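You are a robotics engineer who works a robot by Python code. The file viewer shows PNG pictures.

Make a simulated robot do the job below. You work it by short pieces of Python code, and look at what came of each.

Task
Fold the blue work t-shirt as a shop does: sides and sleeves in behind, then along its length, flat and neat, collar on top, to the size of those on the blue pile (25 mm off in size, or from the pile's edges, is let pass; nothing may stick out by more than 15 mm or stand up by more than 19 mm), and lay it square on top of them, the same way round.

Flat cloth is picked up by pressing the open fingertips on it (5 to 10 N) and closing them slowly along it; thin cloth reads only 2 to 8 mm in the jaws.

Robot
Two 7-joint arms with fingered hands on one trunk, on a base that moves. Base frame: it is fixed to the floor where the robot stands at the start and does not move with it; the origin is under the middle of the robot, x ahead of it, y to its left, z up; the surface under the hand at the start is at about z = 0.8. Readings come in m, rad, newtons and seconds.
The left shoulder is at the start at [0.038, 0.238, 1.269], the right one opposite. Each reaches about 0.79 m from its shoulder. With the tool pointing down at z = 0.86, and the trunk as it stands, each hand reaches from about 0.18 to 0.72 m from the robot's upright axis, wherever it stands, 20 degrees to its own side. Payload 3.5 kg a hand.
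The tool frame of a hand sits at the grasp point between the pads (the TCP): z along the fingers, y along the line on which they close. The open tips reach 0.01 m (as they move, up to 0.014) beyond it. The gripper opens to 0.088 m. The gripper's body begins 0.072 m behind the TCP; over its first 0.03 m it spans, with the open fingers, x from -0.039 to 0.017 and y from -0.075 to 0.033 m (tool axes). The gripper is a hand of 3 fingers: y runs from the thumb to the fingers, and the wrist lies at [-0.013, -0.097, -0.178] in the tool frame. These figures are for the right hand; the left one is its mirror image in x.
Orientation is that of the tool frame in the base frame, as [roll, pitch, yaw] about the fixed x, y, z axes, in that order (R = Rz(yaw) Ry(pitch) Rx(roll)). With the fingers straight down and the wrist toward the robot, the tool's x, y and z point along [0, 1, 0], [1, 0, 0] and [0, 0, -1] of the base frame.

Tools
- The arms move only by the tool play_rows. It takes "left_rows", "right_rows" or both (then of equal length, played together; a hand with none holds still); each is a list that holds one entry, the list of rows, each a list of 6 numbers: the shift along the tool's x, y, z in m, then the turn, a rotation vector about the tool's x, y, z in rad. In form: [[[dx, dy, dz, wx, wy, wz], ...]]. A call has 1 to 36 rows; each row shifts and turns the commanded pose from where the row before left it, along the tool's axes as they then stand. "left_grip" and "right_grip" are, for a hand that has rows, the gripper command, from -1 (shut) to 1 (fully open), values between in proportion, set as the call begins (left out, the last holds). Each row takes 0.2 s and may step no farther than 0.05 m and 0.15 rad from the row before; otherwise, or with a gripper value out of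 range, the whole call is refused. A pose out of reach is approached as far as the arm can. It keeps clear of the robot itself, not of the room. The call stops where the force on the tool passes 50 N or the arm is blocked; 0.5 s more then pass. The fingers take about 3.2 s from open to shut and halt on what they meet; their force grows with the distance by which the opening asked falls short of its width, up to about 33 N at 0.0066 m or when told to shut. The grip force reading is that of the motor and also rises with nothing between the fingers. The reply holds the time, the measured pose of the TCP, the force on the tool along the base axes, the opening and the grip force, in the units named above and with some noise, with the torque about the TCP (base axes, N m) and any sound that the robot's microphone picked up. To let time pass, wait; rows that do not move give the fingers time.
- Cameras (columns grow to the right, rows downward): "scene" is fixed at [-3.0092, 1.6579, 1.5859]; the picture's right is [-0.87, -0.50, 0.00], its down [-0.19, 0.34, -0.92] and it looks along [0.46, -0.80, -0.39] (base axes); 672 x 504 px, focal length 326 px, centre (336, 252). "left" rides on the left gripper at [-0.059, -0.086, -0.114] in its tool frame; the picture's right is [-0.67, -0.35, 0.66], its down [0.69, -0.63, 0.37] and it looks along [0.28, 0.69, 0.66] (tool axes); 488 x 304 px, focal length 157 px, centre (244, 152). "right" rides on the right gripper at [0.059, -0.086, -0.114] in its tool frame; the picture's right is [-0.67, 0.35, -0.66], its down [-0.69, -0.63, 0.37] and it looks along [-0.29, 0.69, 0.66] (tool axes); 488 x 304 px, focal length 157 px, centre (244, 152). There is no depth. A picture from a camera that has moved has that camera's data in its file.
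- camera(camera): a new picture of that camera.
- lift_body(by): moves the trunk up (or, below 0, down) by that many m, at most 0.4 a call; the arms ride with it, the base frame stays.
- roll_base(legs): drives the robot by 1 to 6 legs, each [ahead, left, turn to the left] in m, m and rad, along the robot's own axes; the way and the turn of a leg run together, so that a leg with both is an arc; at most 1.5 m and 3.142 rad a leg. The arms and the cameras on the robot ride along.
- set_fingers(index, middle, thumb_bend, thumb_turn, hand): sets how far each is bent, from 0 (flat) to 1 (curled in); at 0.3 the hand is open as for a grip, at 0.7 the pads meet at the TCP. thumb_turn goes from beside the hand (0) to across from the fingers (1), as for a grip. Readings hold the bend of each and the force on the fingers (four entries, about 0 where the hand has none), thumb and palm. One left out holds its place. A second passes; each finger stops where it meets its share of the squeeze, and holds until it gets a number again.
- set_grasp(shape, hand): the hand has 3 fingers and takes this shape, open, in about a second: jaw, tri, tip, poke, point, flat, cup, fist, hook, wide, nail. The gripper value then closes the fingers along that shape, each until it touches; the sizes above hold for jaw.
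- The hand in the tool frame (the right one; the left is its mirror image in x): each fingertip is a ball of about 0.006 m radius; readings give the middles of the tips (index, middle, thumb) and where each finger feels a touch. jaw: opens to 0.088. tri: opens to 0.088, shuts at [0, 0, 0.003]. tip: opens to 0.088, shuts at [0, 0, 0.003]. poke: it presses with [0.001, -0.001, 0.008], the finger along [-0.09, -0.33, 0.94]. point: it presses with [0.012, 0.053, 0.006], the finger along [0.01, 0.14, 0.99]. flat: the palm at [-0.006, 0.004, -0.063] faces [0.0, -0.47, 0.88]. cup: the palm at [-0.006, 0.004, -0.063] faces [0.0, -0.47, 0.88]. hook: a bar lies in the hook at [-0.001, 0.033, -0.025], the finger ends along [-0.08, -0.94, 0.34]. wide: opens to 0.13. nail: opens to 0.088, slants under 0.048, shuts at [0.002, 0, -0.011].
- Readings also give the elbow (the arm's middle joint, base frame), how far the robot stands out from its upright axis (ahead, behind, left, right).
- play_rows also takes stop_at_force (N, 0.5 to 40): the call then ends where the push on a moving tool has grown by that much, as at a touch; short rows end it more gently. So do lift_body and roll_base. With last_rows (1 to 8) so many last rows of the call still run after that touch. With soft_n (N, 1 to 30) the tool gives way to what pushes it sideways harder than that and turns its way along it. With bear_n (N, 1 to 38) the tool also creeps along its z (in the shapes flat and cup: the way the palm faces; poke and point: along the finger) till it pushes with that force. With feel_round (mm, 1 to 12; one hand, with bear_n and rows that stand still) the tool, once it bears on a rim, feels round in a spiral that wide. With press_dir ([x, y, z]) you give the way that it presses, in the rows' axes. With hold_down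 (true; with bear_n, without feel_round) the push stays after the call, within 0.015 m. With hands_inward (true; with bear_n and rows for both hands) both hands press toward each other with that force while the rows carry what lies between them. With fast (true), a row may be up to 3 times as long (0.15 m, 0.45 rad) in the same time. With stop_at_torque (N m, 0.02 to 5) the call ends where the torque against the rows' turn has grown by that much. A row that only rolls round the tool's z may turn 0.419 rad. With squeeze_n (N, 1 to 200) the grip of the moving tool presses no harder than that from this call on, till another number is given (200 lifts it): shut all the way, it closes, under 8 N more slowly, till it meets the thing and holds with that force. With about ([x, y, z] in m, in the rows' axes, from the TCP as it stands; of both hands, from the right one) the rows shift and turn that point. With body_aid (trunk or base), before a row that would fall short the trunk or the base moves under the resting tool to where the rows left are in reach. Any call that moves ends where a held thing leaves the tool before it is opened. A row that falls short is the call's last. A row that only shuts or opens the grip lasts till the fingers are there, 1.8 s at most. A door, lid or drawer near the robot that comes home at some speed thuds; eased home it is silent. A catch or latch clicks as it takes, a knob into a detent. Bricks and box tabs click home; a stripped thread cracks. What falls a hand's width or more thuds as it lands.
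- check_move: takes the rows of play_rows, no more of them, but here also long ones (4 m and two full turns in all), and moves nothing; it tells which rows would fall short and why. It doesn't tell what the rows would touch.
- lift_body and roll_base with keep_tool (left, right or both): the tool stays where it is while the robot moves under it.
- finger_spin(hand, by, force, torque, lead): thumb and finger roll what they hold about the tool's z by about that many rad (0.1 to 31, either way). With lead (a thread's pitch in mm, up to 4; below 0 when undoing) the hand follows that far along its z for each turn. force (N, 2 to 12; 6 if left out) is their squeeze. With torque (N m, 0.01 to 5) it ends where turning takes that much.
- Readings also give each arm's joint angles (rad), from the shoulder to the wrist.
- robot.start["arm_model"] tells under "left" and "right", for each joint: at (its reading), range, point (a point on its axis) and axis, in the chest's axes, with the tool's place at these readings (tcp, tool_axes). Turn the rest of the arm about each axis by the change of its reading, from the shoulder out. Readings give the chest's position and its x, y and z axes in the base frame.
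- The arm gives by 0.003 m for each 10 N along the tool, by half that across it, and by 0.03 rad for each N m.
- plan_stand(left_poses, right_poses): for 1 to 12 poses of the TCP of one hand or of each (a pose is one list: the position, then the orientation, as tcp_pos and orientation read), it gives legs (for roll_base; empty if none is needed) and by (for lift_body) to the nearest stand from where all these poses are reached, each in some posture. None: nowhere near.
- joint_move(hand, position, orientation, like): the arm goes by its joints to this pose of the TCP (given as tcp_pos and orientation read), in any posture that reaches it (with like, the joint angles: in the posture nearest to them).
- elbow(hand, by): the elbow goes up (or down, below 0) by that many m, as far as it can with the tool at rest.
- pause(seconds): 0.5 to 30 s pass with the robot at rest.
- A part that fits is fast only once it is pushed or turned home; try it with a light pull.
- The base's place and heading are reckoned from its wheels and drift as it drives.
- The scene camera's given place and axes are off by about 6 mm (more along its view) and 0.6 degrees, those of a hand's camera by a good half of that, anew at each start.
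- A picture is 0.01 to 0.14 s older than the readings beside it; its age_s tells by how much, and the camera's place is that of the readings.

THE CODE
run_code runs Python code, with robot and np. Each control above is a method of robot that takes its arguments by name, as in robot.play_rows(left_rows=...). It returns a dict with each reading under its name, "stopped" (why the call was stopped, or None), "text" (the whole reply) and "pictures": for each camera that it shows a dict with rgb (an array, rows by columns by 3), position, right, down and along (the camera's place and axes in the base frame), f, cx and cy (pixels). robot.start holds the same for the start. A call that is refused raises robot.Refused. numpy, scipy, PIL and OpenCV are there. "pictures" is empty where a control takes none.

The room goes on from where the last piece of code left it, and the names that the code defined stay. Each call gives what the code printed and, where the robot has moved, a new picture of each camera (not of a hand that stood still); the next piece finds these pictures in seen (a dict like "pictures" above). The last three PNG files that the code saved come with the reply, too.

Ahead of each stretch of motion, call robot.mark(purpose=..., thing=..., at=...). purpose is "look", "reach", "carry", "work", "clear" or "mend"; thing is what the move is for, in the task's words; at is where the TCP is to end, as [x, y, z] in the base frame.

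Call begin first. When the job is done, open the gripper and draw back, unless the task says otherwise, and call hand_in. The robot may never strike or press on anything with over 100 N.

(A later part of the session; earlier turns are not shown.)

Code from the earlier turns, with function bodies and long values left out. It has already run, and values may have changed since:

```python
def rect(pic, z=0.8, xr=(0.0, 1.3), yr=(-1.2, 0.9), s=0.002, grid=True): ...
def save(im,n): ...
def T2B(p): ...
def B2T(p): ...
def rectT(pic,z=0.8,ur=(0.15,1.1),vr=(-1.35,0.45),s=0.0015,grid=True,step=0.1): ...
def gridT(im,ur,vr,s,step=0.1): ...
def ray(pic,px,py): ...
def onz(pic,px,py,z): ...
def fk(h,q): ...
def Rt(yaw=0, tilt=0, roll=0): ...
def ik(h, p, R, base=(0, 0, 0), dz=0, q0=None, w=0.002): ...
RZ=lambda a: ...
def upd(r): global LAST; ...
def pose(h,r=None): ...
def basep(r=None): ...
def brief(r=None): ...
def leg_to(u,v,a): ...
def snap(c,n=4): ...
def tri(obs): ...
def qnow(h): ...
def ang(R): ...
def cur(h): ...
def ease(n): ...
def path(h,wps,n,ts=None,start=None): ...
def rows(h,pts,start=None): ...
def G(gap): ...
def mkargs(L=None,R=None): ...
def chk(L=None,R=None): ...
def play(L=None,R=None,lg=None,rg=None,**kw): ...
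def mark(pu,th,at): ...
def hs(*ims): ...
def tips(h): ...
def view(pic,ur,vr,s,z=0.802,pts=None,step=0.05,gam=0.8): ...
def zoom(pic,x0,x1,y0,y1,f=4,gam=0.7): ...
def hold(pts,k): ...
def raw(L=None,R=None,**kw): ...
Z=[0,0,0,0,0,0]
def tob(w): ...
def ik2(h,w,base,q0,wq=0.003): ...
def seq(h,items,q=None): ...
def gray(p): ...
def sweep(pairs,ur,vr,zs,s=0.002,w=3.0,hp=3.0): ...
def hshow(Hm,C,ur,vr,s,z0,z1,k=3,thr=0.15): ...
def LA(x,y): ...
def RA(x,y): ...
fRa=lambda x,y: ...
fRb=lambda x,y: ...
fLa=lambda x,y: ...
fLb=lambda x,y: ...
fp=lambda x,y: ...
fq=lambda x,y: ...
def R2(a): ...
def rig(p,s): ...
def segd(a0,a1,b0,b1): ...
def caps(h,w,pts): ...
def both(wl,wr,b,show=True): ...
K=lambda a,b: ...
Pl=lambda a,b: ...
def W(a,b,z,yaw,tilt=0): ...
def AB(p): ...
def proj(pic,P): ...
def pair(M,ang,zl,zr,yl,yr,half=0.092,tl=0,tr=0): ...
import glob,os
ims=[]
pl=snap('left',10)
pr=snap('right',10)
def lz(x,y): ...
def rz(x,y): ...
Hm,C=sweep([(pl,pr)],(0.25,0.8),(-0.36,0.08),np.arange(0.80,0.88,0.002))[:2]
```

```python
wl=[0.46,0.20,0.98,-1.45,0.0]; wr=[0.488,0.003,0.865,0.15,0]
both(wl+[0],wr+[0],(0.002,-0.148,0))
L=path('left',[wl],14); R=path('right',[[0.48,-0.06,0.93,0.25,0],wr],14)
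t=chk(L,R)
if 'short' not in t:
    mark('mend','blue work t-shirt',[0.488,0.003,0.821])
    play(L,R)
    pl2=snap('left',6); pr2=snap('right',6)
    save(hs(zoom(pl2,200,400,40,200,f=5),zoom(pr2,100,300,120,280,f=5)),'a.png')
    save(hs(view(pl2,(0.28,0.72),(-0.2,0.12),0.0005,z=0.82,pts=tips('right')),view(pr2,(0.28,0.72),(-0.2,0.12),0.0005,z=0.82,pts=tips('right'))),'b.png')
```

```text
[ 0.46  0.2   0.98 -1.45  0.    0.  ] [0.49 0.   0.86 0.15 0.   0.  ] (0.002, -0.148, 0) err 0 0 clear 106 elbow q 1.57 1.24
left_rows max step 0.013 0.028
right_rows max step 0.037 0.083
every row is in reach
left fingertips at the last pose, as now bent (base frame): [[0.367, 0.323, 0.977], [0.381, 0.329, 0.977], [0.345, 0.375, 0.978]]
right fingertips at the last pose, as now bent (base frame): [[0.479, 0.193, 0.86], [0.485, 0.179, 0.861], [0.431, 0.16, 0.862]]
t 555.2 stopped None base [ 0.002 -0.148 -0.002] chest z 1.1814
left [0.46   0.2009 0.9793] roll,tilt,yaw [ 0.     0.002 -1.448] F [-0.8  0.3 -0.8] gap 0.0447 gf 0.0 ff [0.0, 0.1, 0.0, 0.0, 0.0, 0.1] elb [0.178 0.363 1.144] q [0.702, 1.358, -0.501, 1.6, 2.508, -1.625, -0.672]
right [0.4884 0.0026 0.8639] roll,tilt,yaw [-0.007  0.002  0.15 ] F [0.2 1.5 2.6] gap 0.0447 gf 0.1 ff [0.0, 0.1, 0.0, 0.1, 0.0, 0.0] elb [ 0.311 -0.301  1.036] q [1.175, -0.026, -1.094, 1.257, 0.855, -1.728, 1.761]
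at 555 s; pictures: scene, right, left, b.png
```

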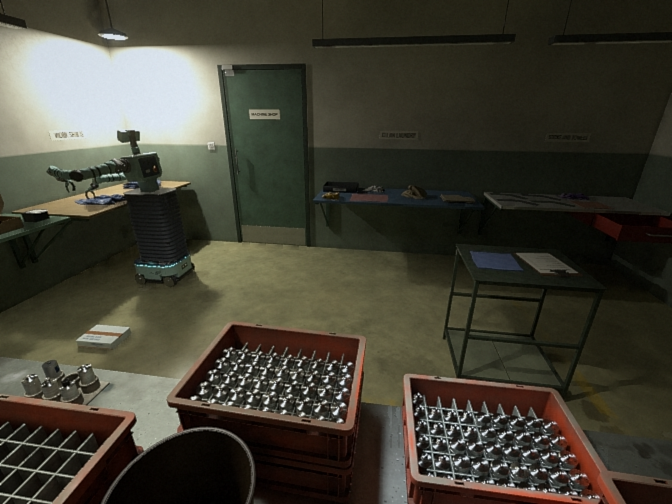

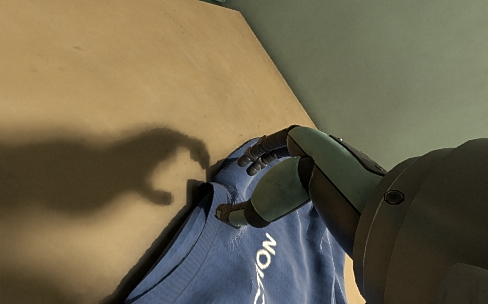

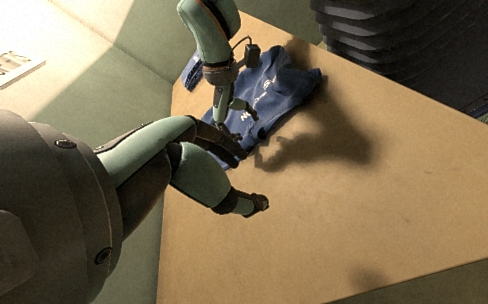

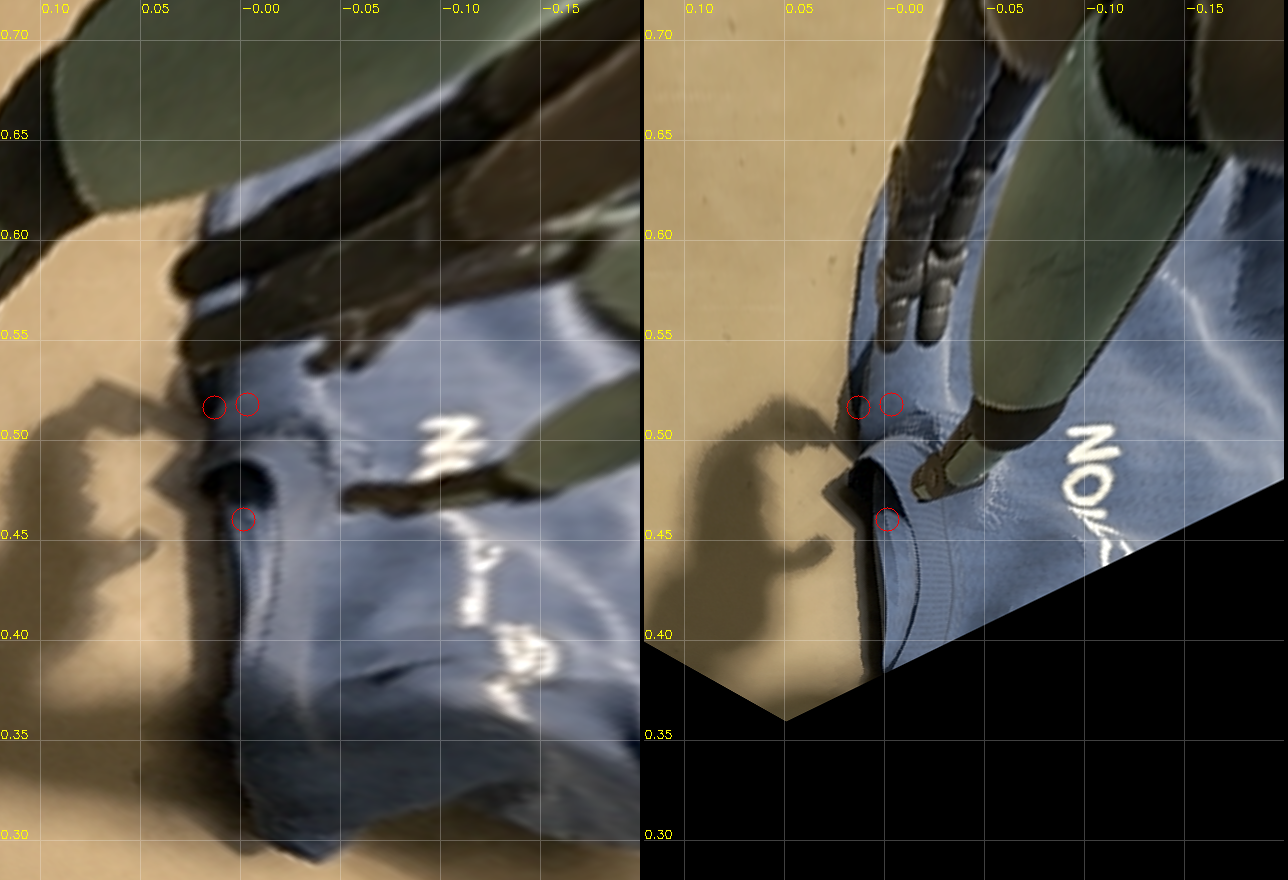

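```python
R=path('right',[[0.487,-0.001,0.8175,0.15,0]],5)
play(None,R)
raw(None,[Z]*9,right_grip=-1,squeeze_n=16)
R=path('right',[[0.487,-0.01,0.86,0.25,0],[0.487,-0.06,0.95,0.5,0]],9)
play(None,R)
pl2=snap('left',6); pr2=snap('right',6)
save(hs(zoom(pl2,170,370,10,200,f=5,gam=0.55),zoom(pr2,60,300,100,304,f=4,gam=0.55)),'a.png')
```

```text
t 556.6 stopped None base [ 0.002 -0.148 -0.002] chest z 1.1818
left [0.4599 0.2007 0.9794] roll,tilt,yaw [ 0.002  0.002 -1.448] F [-1.1  0.5 -1.2] gap 0.0447 gf 0.1 ff [0.0, 0.0, 0.0, 0.0, 0.0, 0.0] elb [0.178 0.363 1.144] q [0.702, 1.358, -0.501, 1.6, 2.508, -1.625, -0.672]
right [ 0.4865 -0.0012  0.8179] roll,tilt,yaw [ 0.002 -0.     0.15 ] F [0.4 2.5 4.1] gap 0.0447 gf 0.1 ff [0.0, 0.0, 0.0, 0.1, 0.0, 0.1] elb [ 0.308 -0.305  1.031] q [1.164, -0.016, -1.223, 1.182, 0.81, -1.56, 1.778]
t 560.6 stopped None base [ 0.002 -0.148 -0.002] chest z 1.1817
left [0.4599 0.2007 0.9793] roll,tilt,yaw [ 0.     0.002 -1.448] F [-1.   0.5 -1.1] gap 0.0447 gf 0.0 ff [0.0, 0.0, 0.0, 0.0, 0.0, 0.0] elb [0.179 0.362 1.144] q [0.702, 1.358, -0.501, 1.6, 2.508, -1.625, -0.672]
right [ 0.4868 -0.0014  0.8183] roll,tilt,yaw [ 0.002 -0.     0.15 ] F [0.8 2.1 3.2] gap 0.0 gf 15.9 ff [0.1, 0.0, 0.0, 0.0, 0.0, 0.0] elb [ 0.308 -0.305  1.031] q [1.164, -0.016, -1.222, 1.182, 0.812, -1.56, 1.777]
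t 563.0 stopped None base [ 0.002 -0.148 -0.002] chest z 1.1816
left [0.4601 0.2005 0.9793] roll,tilt,yaw [ 0.     0.002 -1.448] F [-1.   0.6 -1. ] gap 0.0447 gf 0.0 ff [0.1, 0.0, 0.1, 0.1, 0.1, 0.0] elb [0.178 0.363 1.144] q [0.7, 1.358, -0.501, 1.6, 2.51, -1.625, -0.674]
right [ 0.4867 -0.0606  0.9501] roll,tilt,yaw [ 0.004 -0.002  0.497] F [-0.2  0.5  0.8] gap 0.0 gf 15.7 ff [0.1, 0.0, 0.0, 0.1, 0.0, 0.1] elb [ 0.346 -0.396  1.079] q [1.253, 0.328, -1.037, 1.672, 1.175, -1.686, 1.457]
at 563 s; pictures: scene, right, a.png
```

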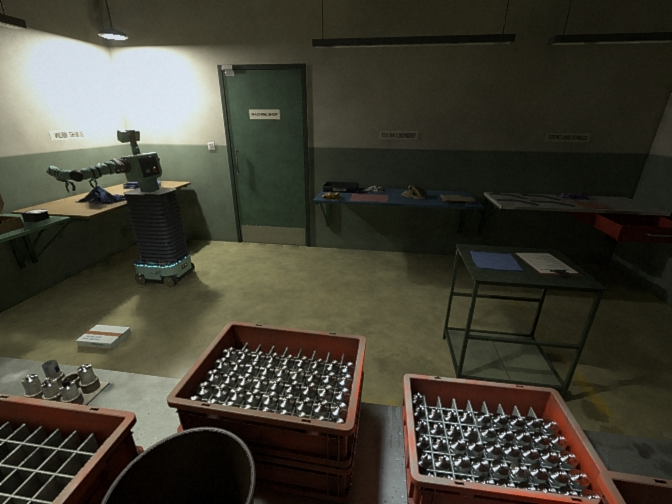

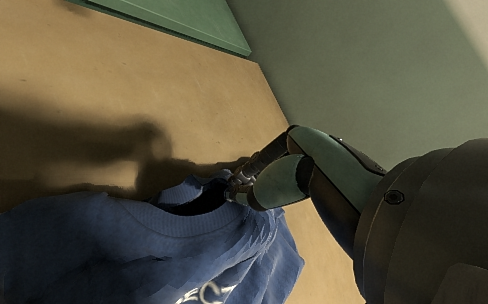

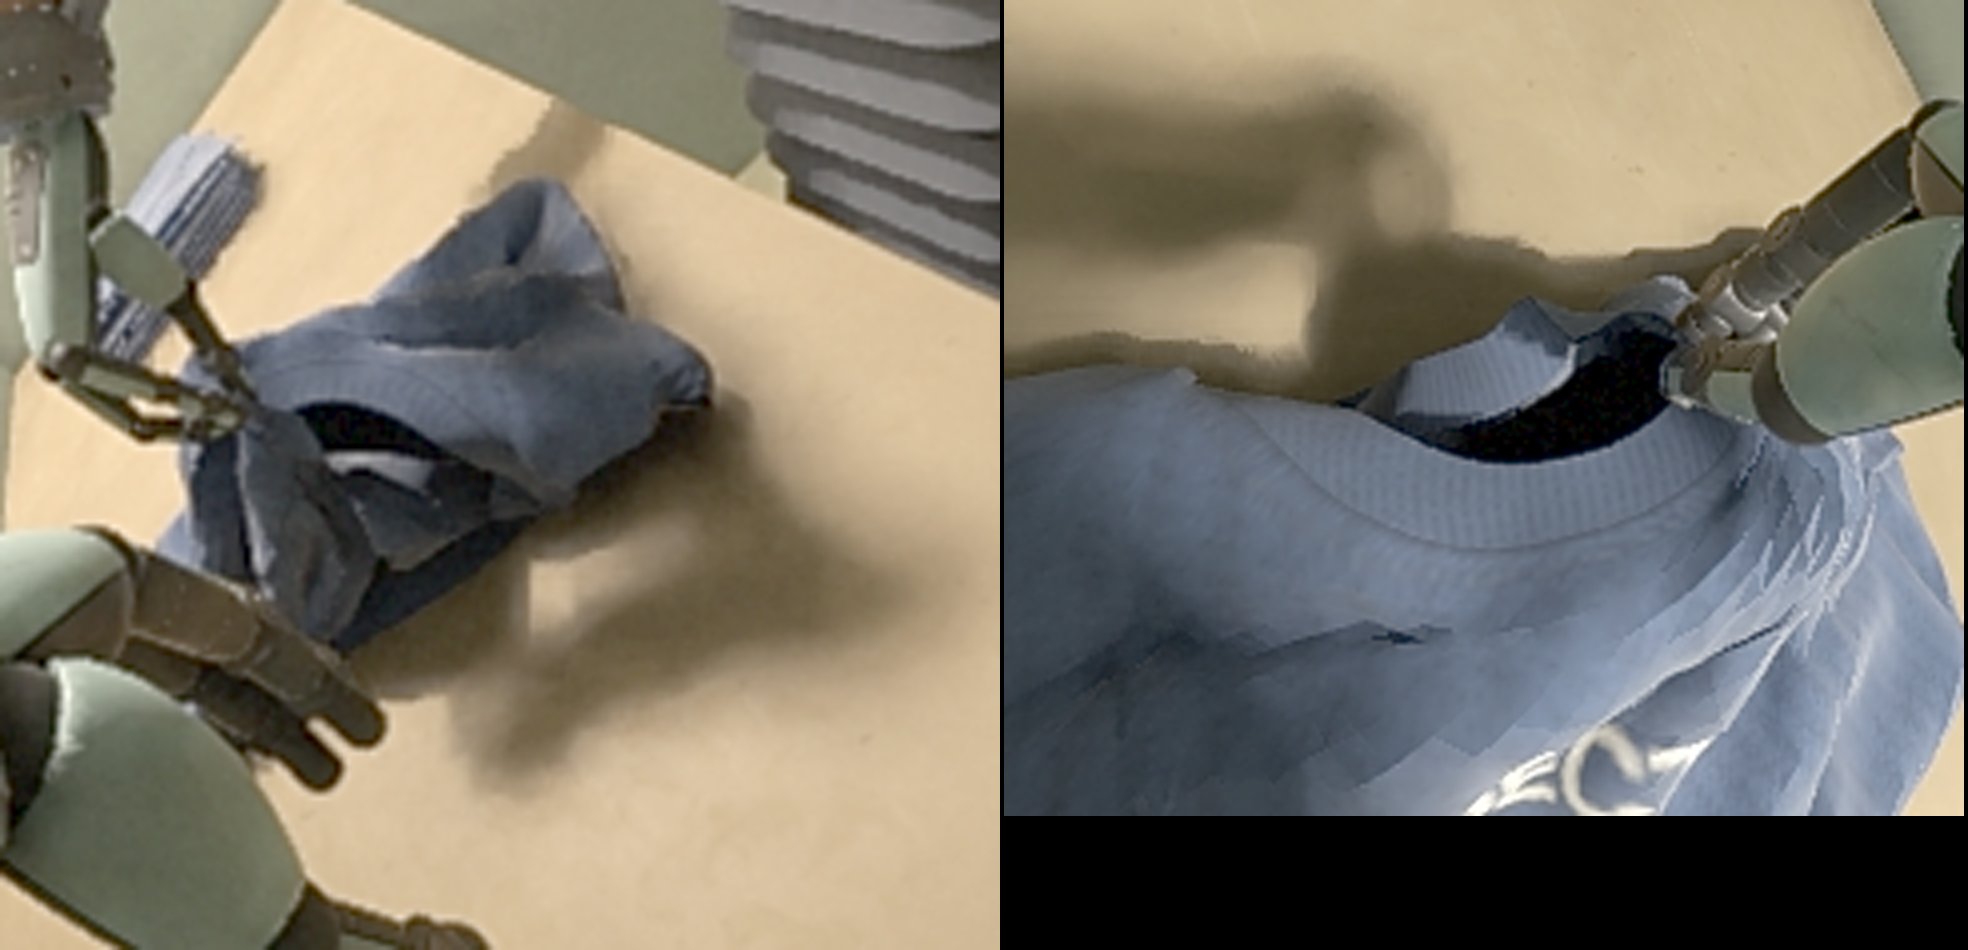

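```python
wl=[0.42,0.02,1.02,-1.3,0.0]; wr=[0.50,-0.27,1.10,0.9,0]
both(wl+[0],wr+[0],(0.002,-0.148,0))
L=path('left',[wl],12); R=path('right',[[0.49,-0.15,1.045,0.7,0],wr],12)
t=chk(L,R)
if 'short' not in t:
    mark('mend','blue work t-shirt',[0.5,-0.6,0.83])
    play(L,R)
    pl2=snap('left',6); pr2=snap('right',6); ps=snap('scene',4)
    save(hs(zoom(pl2,150,400,0,250,f=4,gam=0.55),zoom(pr2,0,300,0,304,f=3,gam=0.55)),'a.png')
    save(zoom(ps,50,150,150,230,f=10),'b.png')
```

```text
[ 0.42  0.02  1.02 -1.3   0.    0.  ] [ 0.5  -0.27  1.1   0.9   0.    0.  ] (0.002, -0.148, 0) err 0 0 clear 224 elbow q 2.07 1.86
left_rows max step 0.021 0.017
right_rows max step 0.029 0.046
every row is in reach
left fingertips at the last pose, as now bent (base frame): [[0.398, 0.141, 1.017], [0.41, 0.149, 1.017], [0.368, 0.19, 1.018]]
right fingertips at the last pose, as now bent (base frame): [[0.559, -0.074, 1.096], [0.574, -0.075, 1.095], [0.56, -0.085, 1.096]]
t 566.8 stopped None base [ 0.002 -0.148 -0.002] chest z 1.1809
left [0.4195 0.0192 1.0209] roll,tilt,yaw [-0.002 -0.002 -1.304] F [-0.6 -0.8 -0.3] gap 0.0447 gf 0.2 ff [0.0, 0.0, 0.0, 0.0, 0.1, 0.0] elb [0.228 0.337 1.148] q [0.949, 1.246, -0.656, 2.101, 2.103, -1.354, 0.061]
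right [ 0.5006 -0.27    1.0992] roll,tilt,yaw [-0.005 -0.     0.899] F [0.4 0.4 1.5] gap 0.0 gf 15.8 ff [0.0, 0.1, 0.0, 0.0, 0.0, 0.0] elb [ 0.305 -0.567  1.15 ] q [1.213, 0.944, -0.6, 1.88, 1.92, -1.691, 0.695]
at 567 s; pictures: scene, right, left, a.png, b.png
```

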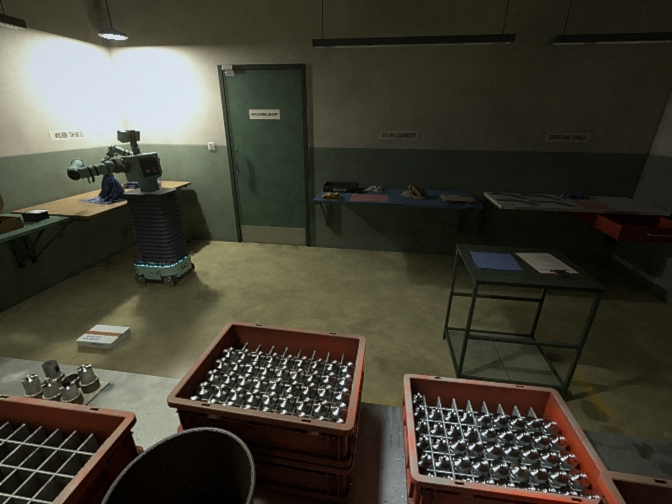

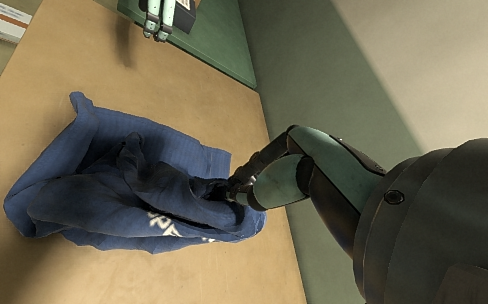

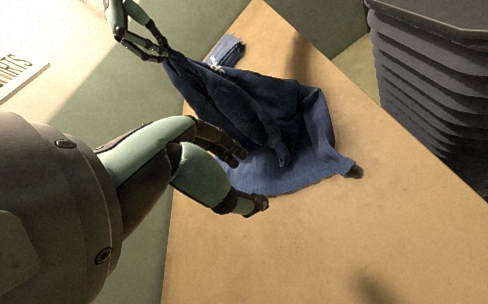

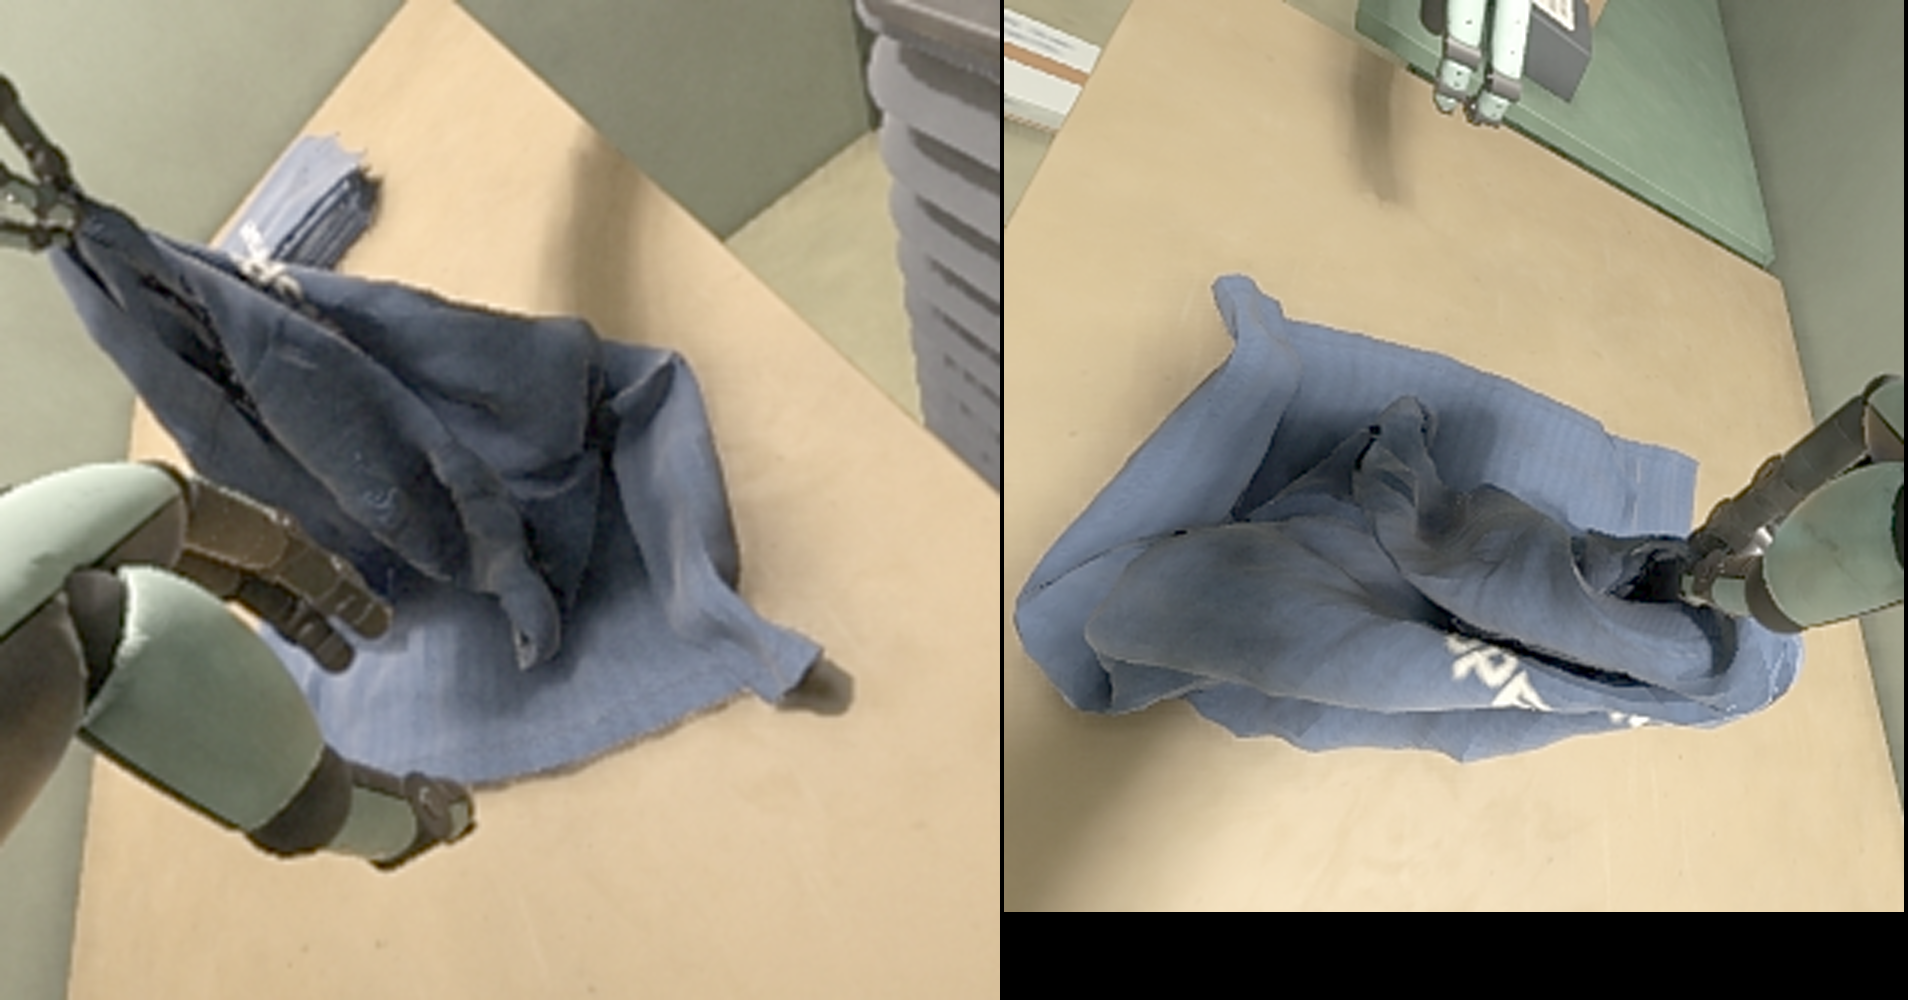

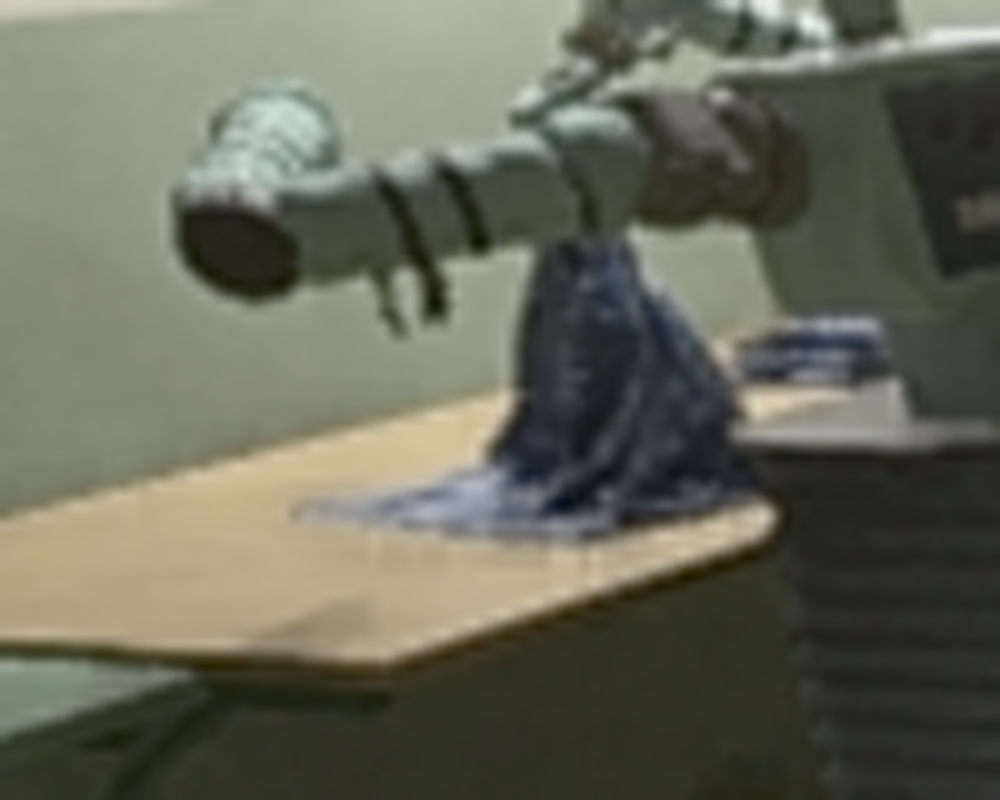

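```python
def lz(x,y): return (pl2,150+x/4-0.375,0+y/4-0.375)
def rz(x,y): return (pr2,(x-1004)/3-0.33,y/3-0.33)
for n,a,b in (('end',(530,660),(1412,400)),('hemfoldcorner',(800,680),(1232,280)),('flapcorner',(670,620),(1298,380))):
    P=tri([lz(*a),rz(*b)]); print(n,P.round(3),np.linalg.norm(P-cur('right')[:3]).round(3), np.round(proj(pl2,P),1),np.round(lz(*a)[1:],1))
pl2=snap('left',12); pr2=snap('right',12)
save(hs(zoom(pl2,160,320,40,190,f=6,gam=0.42),zoom(pr2,90,240,110,240,f=6,gam=0.5)),'a.png')
save(hs(view(pl2,(0.22,0.8),(-0.4,0.1),0.0007,z=0.805),view(pr2,(0.22,0.8),(-0.4,0.1),0.0007,z=0.805)),'b.png')
```

```text
end [ 0.451 -0.092  0.826] 0.33 [283.6 163.7] [282.1 164.6]
hemfoldcorner [ 0.342 -0.023  0.818] 0.406 [350.8 168.9] [349.6 169.6]
flapcorner [ 0.382 -0.084  0.806] 0.367 [316.9 154.8] [317.1 154.6]
at 567 s; pictures: a.png, b.png
```

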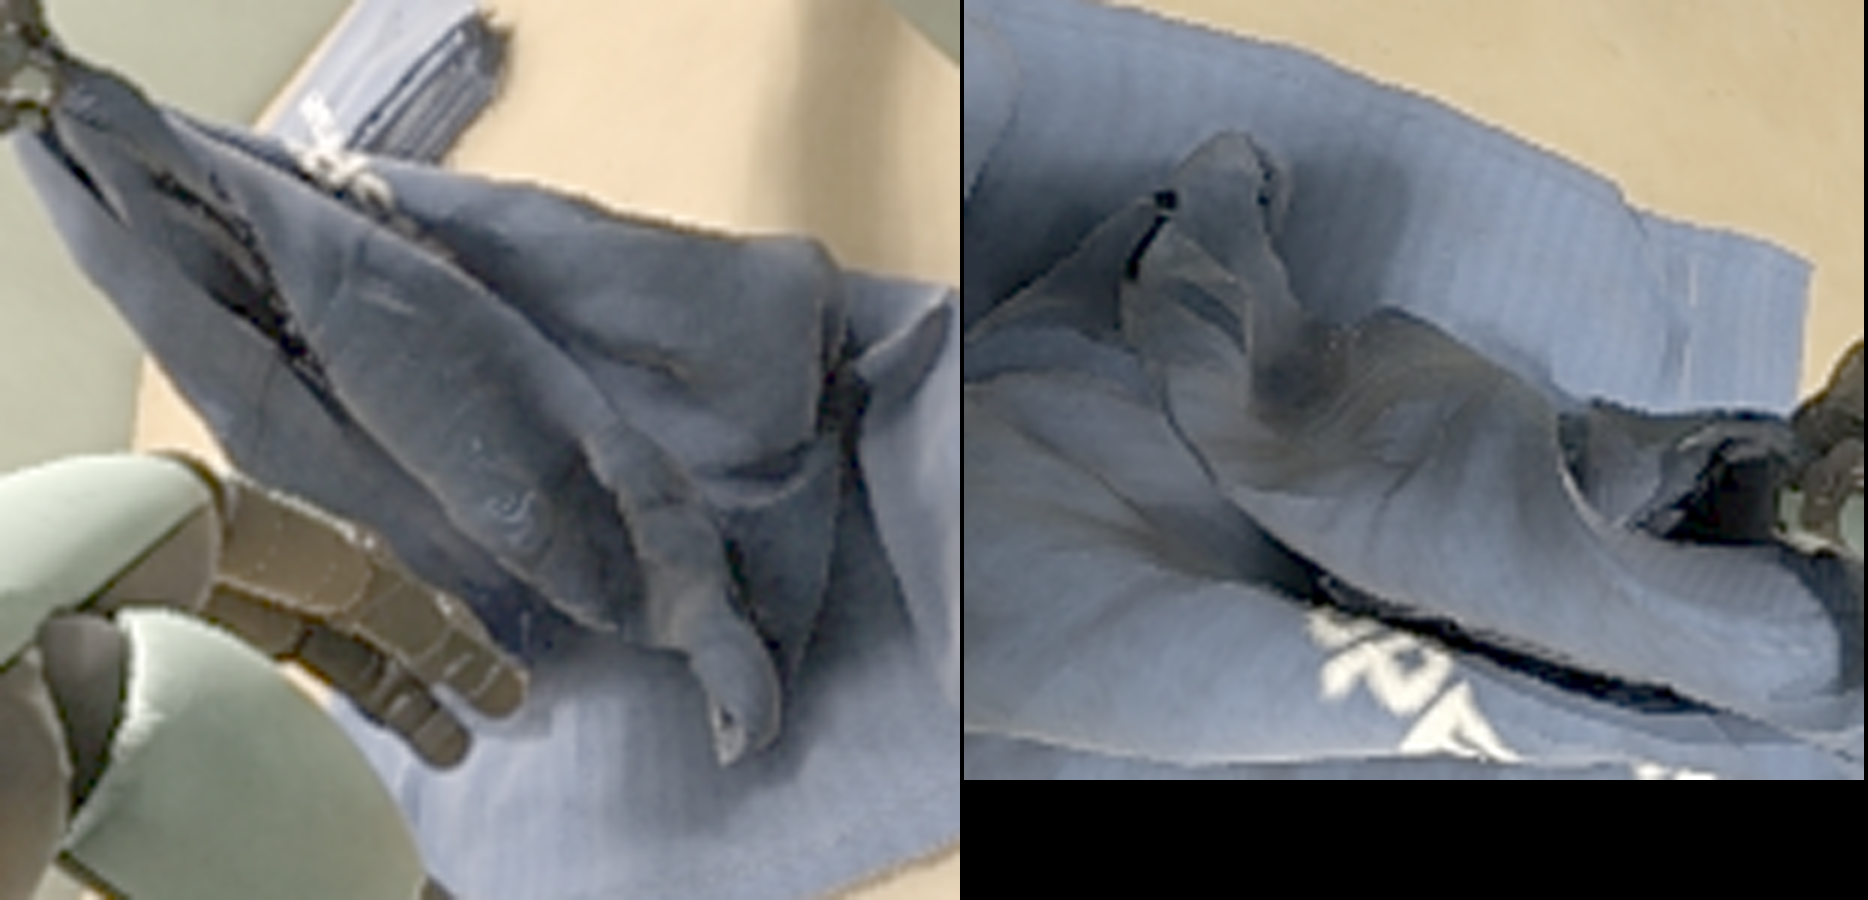

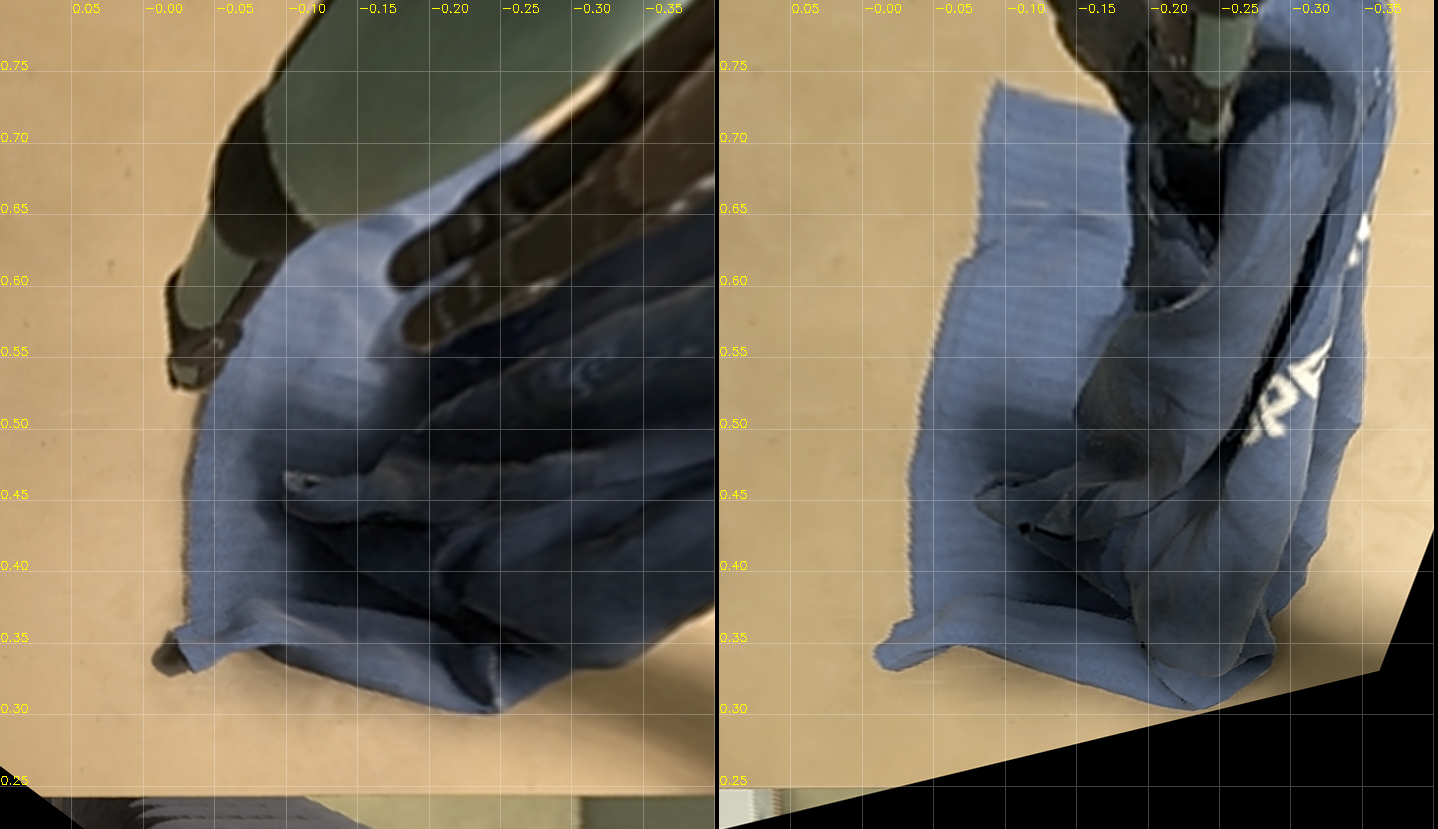

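```python
wl=[0.449,-0.108,0.868,-0.2,0.0]
both(wl+[0],list(cur('right')),(0.002,-0.148,0))
L=path('left',[[0.44,-0.07,0.93,-0.45,0],wl],12)
t=chk(L,None)
if 'short' not in t:
    mark('mend','sleeve of the blue work t-shirt',[0.449,-0.108,0.824])
    play(L,None,lg=0.055)
    pl3=snap('left',8); pr3=snap('right',8)
    save(hs(zoom(pl3,170,400,120,304,f=4,gam=0.45),zoom(pr3,90,240,90,240,f=6,gam=0.5)),'a.png')
    save(hs(view(pl3,(0.35,0.6),(-0.25,0.0),0.0004,z=0.826,pts=tips('left'),gam=0.5),view(pr3,(0.35,0.6),(-0.25,0.0),0.0004,z=0.826,pts=tips('left'),gam=0.5)),'b.png')
```

```text
[ 0.45 -0.11  0.87 -0.2   0.    0.  ] [ 0.5  -0.27  1.1   0.9  -0.   -0.01] (0.002, -0.148, 0) err 0 0 clear 165 elbow q 1.99 1.86
left_rows max step 0.023 0.135
every row is in reach
left fingertips at the last pose, as now bent (base frame): [[0.487, 0.058, 0.865], [0.485, 0.073, 0.865], [0.43, 0.054, 0.866]]
t 570.5 stopped None base [ 0.002 -0.148 -0.002] chest z 1.1809
left [ 0.4497 -0.1074  0.8679] roll,tilt,yaw [ 0.005 -0.    -0.195] F [-1.7  1.7  0.8] gap 0.0531 gf 0.0 ff [0.1, 0.0, 0.0, 0.0, 0.0, 0.1] elb [0.295 0.204 1.03 ] q [0.958, 0.635, -1.114, 2.025, 0.981, -1.785, 1.803]
right [ 0.5008 -0.2699  1.0993] roll,tilt,yaw [-0.003 -0.     0.899] F [0.8 0.7 2. ] gap 0.0 gf 15.4 ff [0.0, 0.0, 0.0, 0.0, 0.1, 0.1] elb [ 0.305 -0.567  1.15 ] q [1.215, 0.942, -0.602, 1.88, 1.92, -1.691, 0.696]
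at 571 s; pictures: scene, left, a.png, b.png
```

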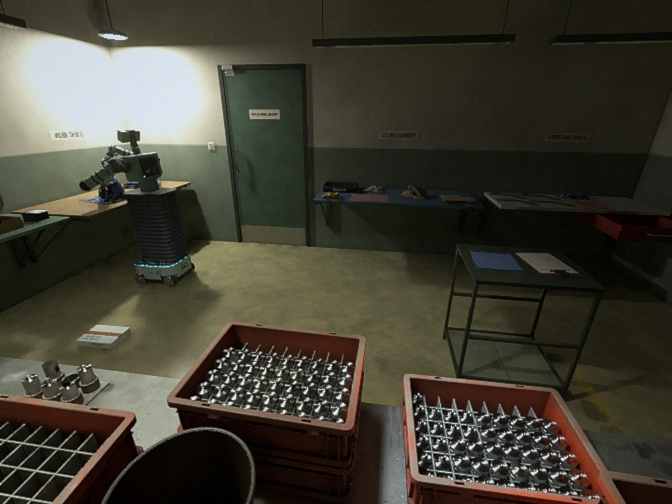

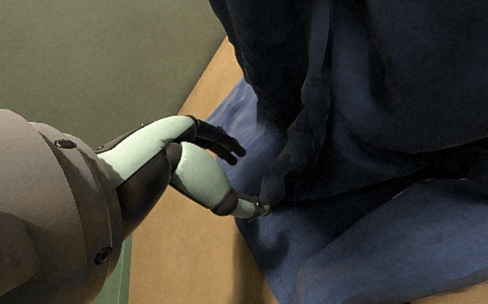

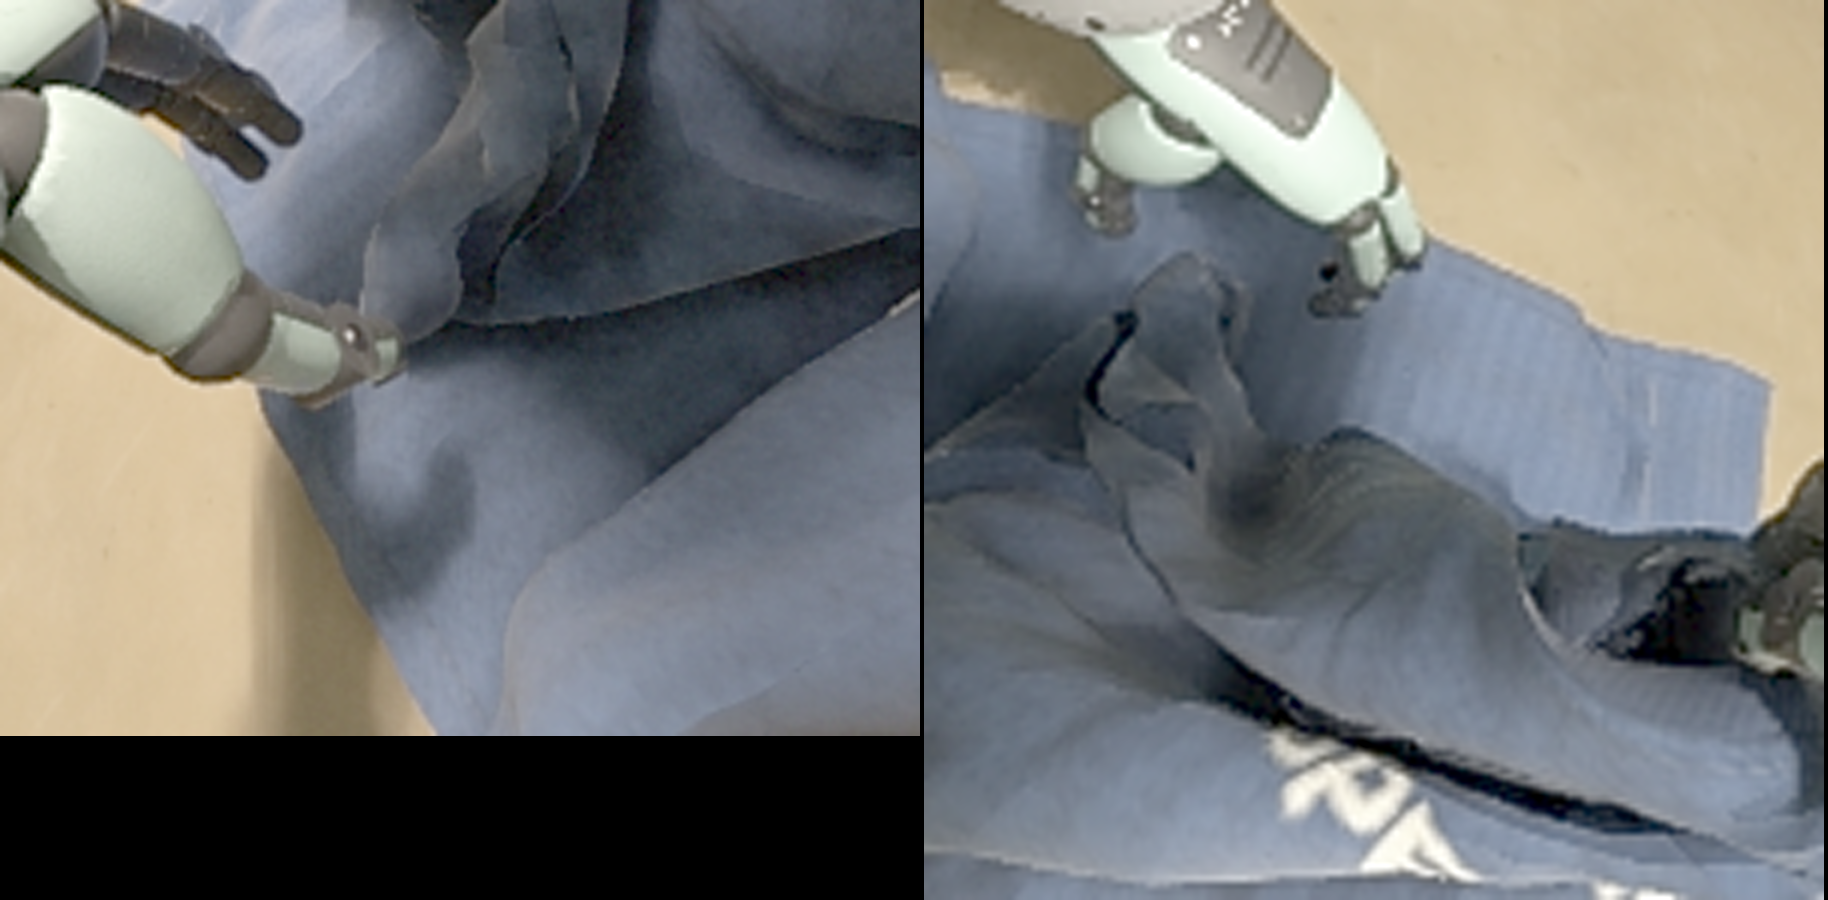

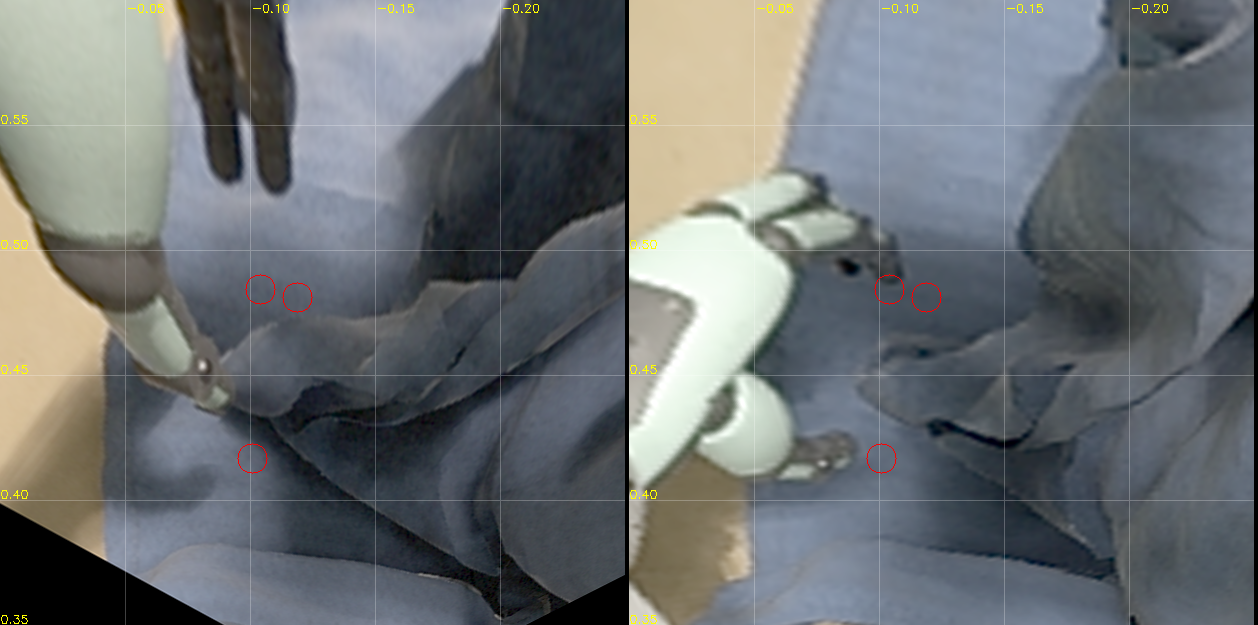

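```python
play(path('left',[[0.45,-0.111,0.825,-0.15,0]],5),None)
raw([Z]*10,None,left_grip=-1,squeeze_n=16)
wl=[0.32,-0.24,1.0,-0.5,0]; wr=[0.62,-0.33,1.09,0.9,0]
both(wl+[0],wr+[0],(0.002,-0.148,0))
L=path('left',[[0.44,-0.125,0.88,-0.2,0],wl],12); R=path('right',[wr],12)
t=chk(L,R)
if 'short' not in t:
    mark('mend','blue work t-shirt',[0.26,-0.46,0.83])
    play(L,R)
    pl3=snap('left',6); pr3=snap('right',6); ps=snap('scene',4)
    save(hs(zoom(pl3,0,488,0,304,f=2,gam=0.5),zoom(pr3,0,488,0,304,f=2,gam=0.5)),'a.png')
    save(zoom(ps,50,150,150,230,f=10),'b.png')
```

```text
t 571.9 stopped None base [ 0.002 -0.148 -0.002] chest z 1.1809
left [ 0.4495 -0.1114  0.825 ] roll,tilt,yaw [-0.005 -0.002 -0.152] F [0.  1.5 0.5] gap 0.0531 gf 0.0 ff [0.1, 0.1, 0.1, 0.0, 0.0, 0.0] elb [0.283 0.195 1.008] q [0.894, 0.585, -1.157, 1.932, 0.845, -1.703, 1.806]
right [ 0.5008 -0.2698  1.0994] roll,tilt,yaw [-0.003 -0.     0.899] F [0.7 0.7 2. ] gap 0.0 gf 16.0 ff [0.1, 0.1, 0.1, 0.0, 0.0, 0.0] elb [ 0.305 -0.567  1.15 ] q [1.215, 0.942, -0.602, 1.878, 1.92, -1.691, 0.696]
t 576.4 stopped None base [ 0.002 -0.148 -0.002] chest z 1.1809
left [ 0.4497 -0.1113  0.8253] roll,tilt,yaw [-0.005 -0.002 -0.15 ] F [0.  1.3 0.7] gap 0.0 gf 15.8 ff [0.0, 0.0, 0.1, 0.0, 0.0, 0.0] elb [0.283 0.195 1.008] q [0.894, 0.585, -1.155, 1.934, 0.846, -1.705, 1.808]
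right [ 0.5008 -0.27    1.0993] roll,tilt,yaw [-0.003 -0.     0.899] F [0.8 0.5 1.9] gap 0.0 gf 16.1 ff [0.0, 0.0, 0.1, 0.0, 0.0, 0.1] elb [ 0.305 -0.567  1.15 ] q [1.215, 0.942, -0.602, 1.878, 1.92, -1.691, 0.696]
[ 0.32 -0.24  1.   -0.5   0.    0.  ] [ 0.62 -0.33  1.09  0.9   0.    0.  ] (0.002, -0.148, 0) err 0 0 clear 101 elbow q 2.19 1.24
left_rows max step 0.029 0.042
right_rows max step 0.015 0.0
every row is in reach
left fingertips at the last pose, as now bent (base frame): [[0.385, -0.117, 0.996], [0.385, -0.101, 0.994], [0.372, -0.11, 0.995]]
right fingertips at the last pose, as now bent (base frame): [[0.692, -0.087, 1.087], [0.707, -0.089, 1.086], [0.693, -0.098, 1.087]]
t 579.9 stopped None base [ 0.002 -0.148 -0.002] chest z 1.1808
left [ 0.3198 -0.2405  0.999 ] roll,tilt,yaw [ 0.003 -0.    -0.501] F [-0.   1.6 -0.8] gap 0.0 gf 16.1 ff [0.0, 0.0, 0.0, 0.1, 0.0, 0.0] elb [0.356 0.069 1.104] q [1.368, 0.283, -1.133, 2.208, 1.567, -2.304, 2.276]
right [ 0.6205 -0.3295  1.0898] roll,tilt,yaw [-0.003 -0.     0.899] F [-0.2  0.8  0.7] gap 0.0 gf 15.6 ff [0.1, 0.1, 0.0, 0.1, 0.0, 0.0] elb [ 0.331 -0.528  1.153] q [1.297, 0.803, -0.565, 1.271, 1.922, -1.695, 0.211]
at 580 s; pictures: scene, right, left, a.png, b.png
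```

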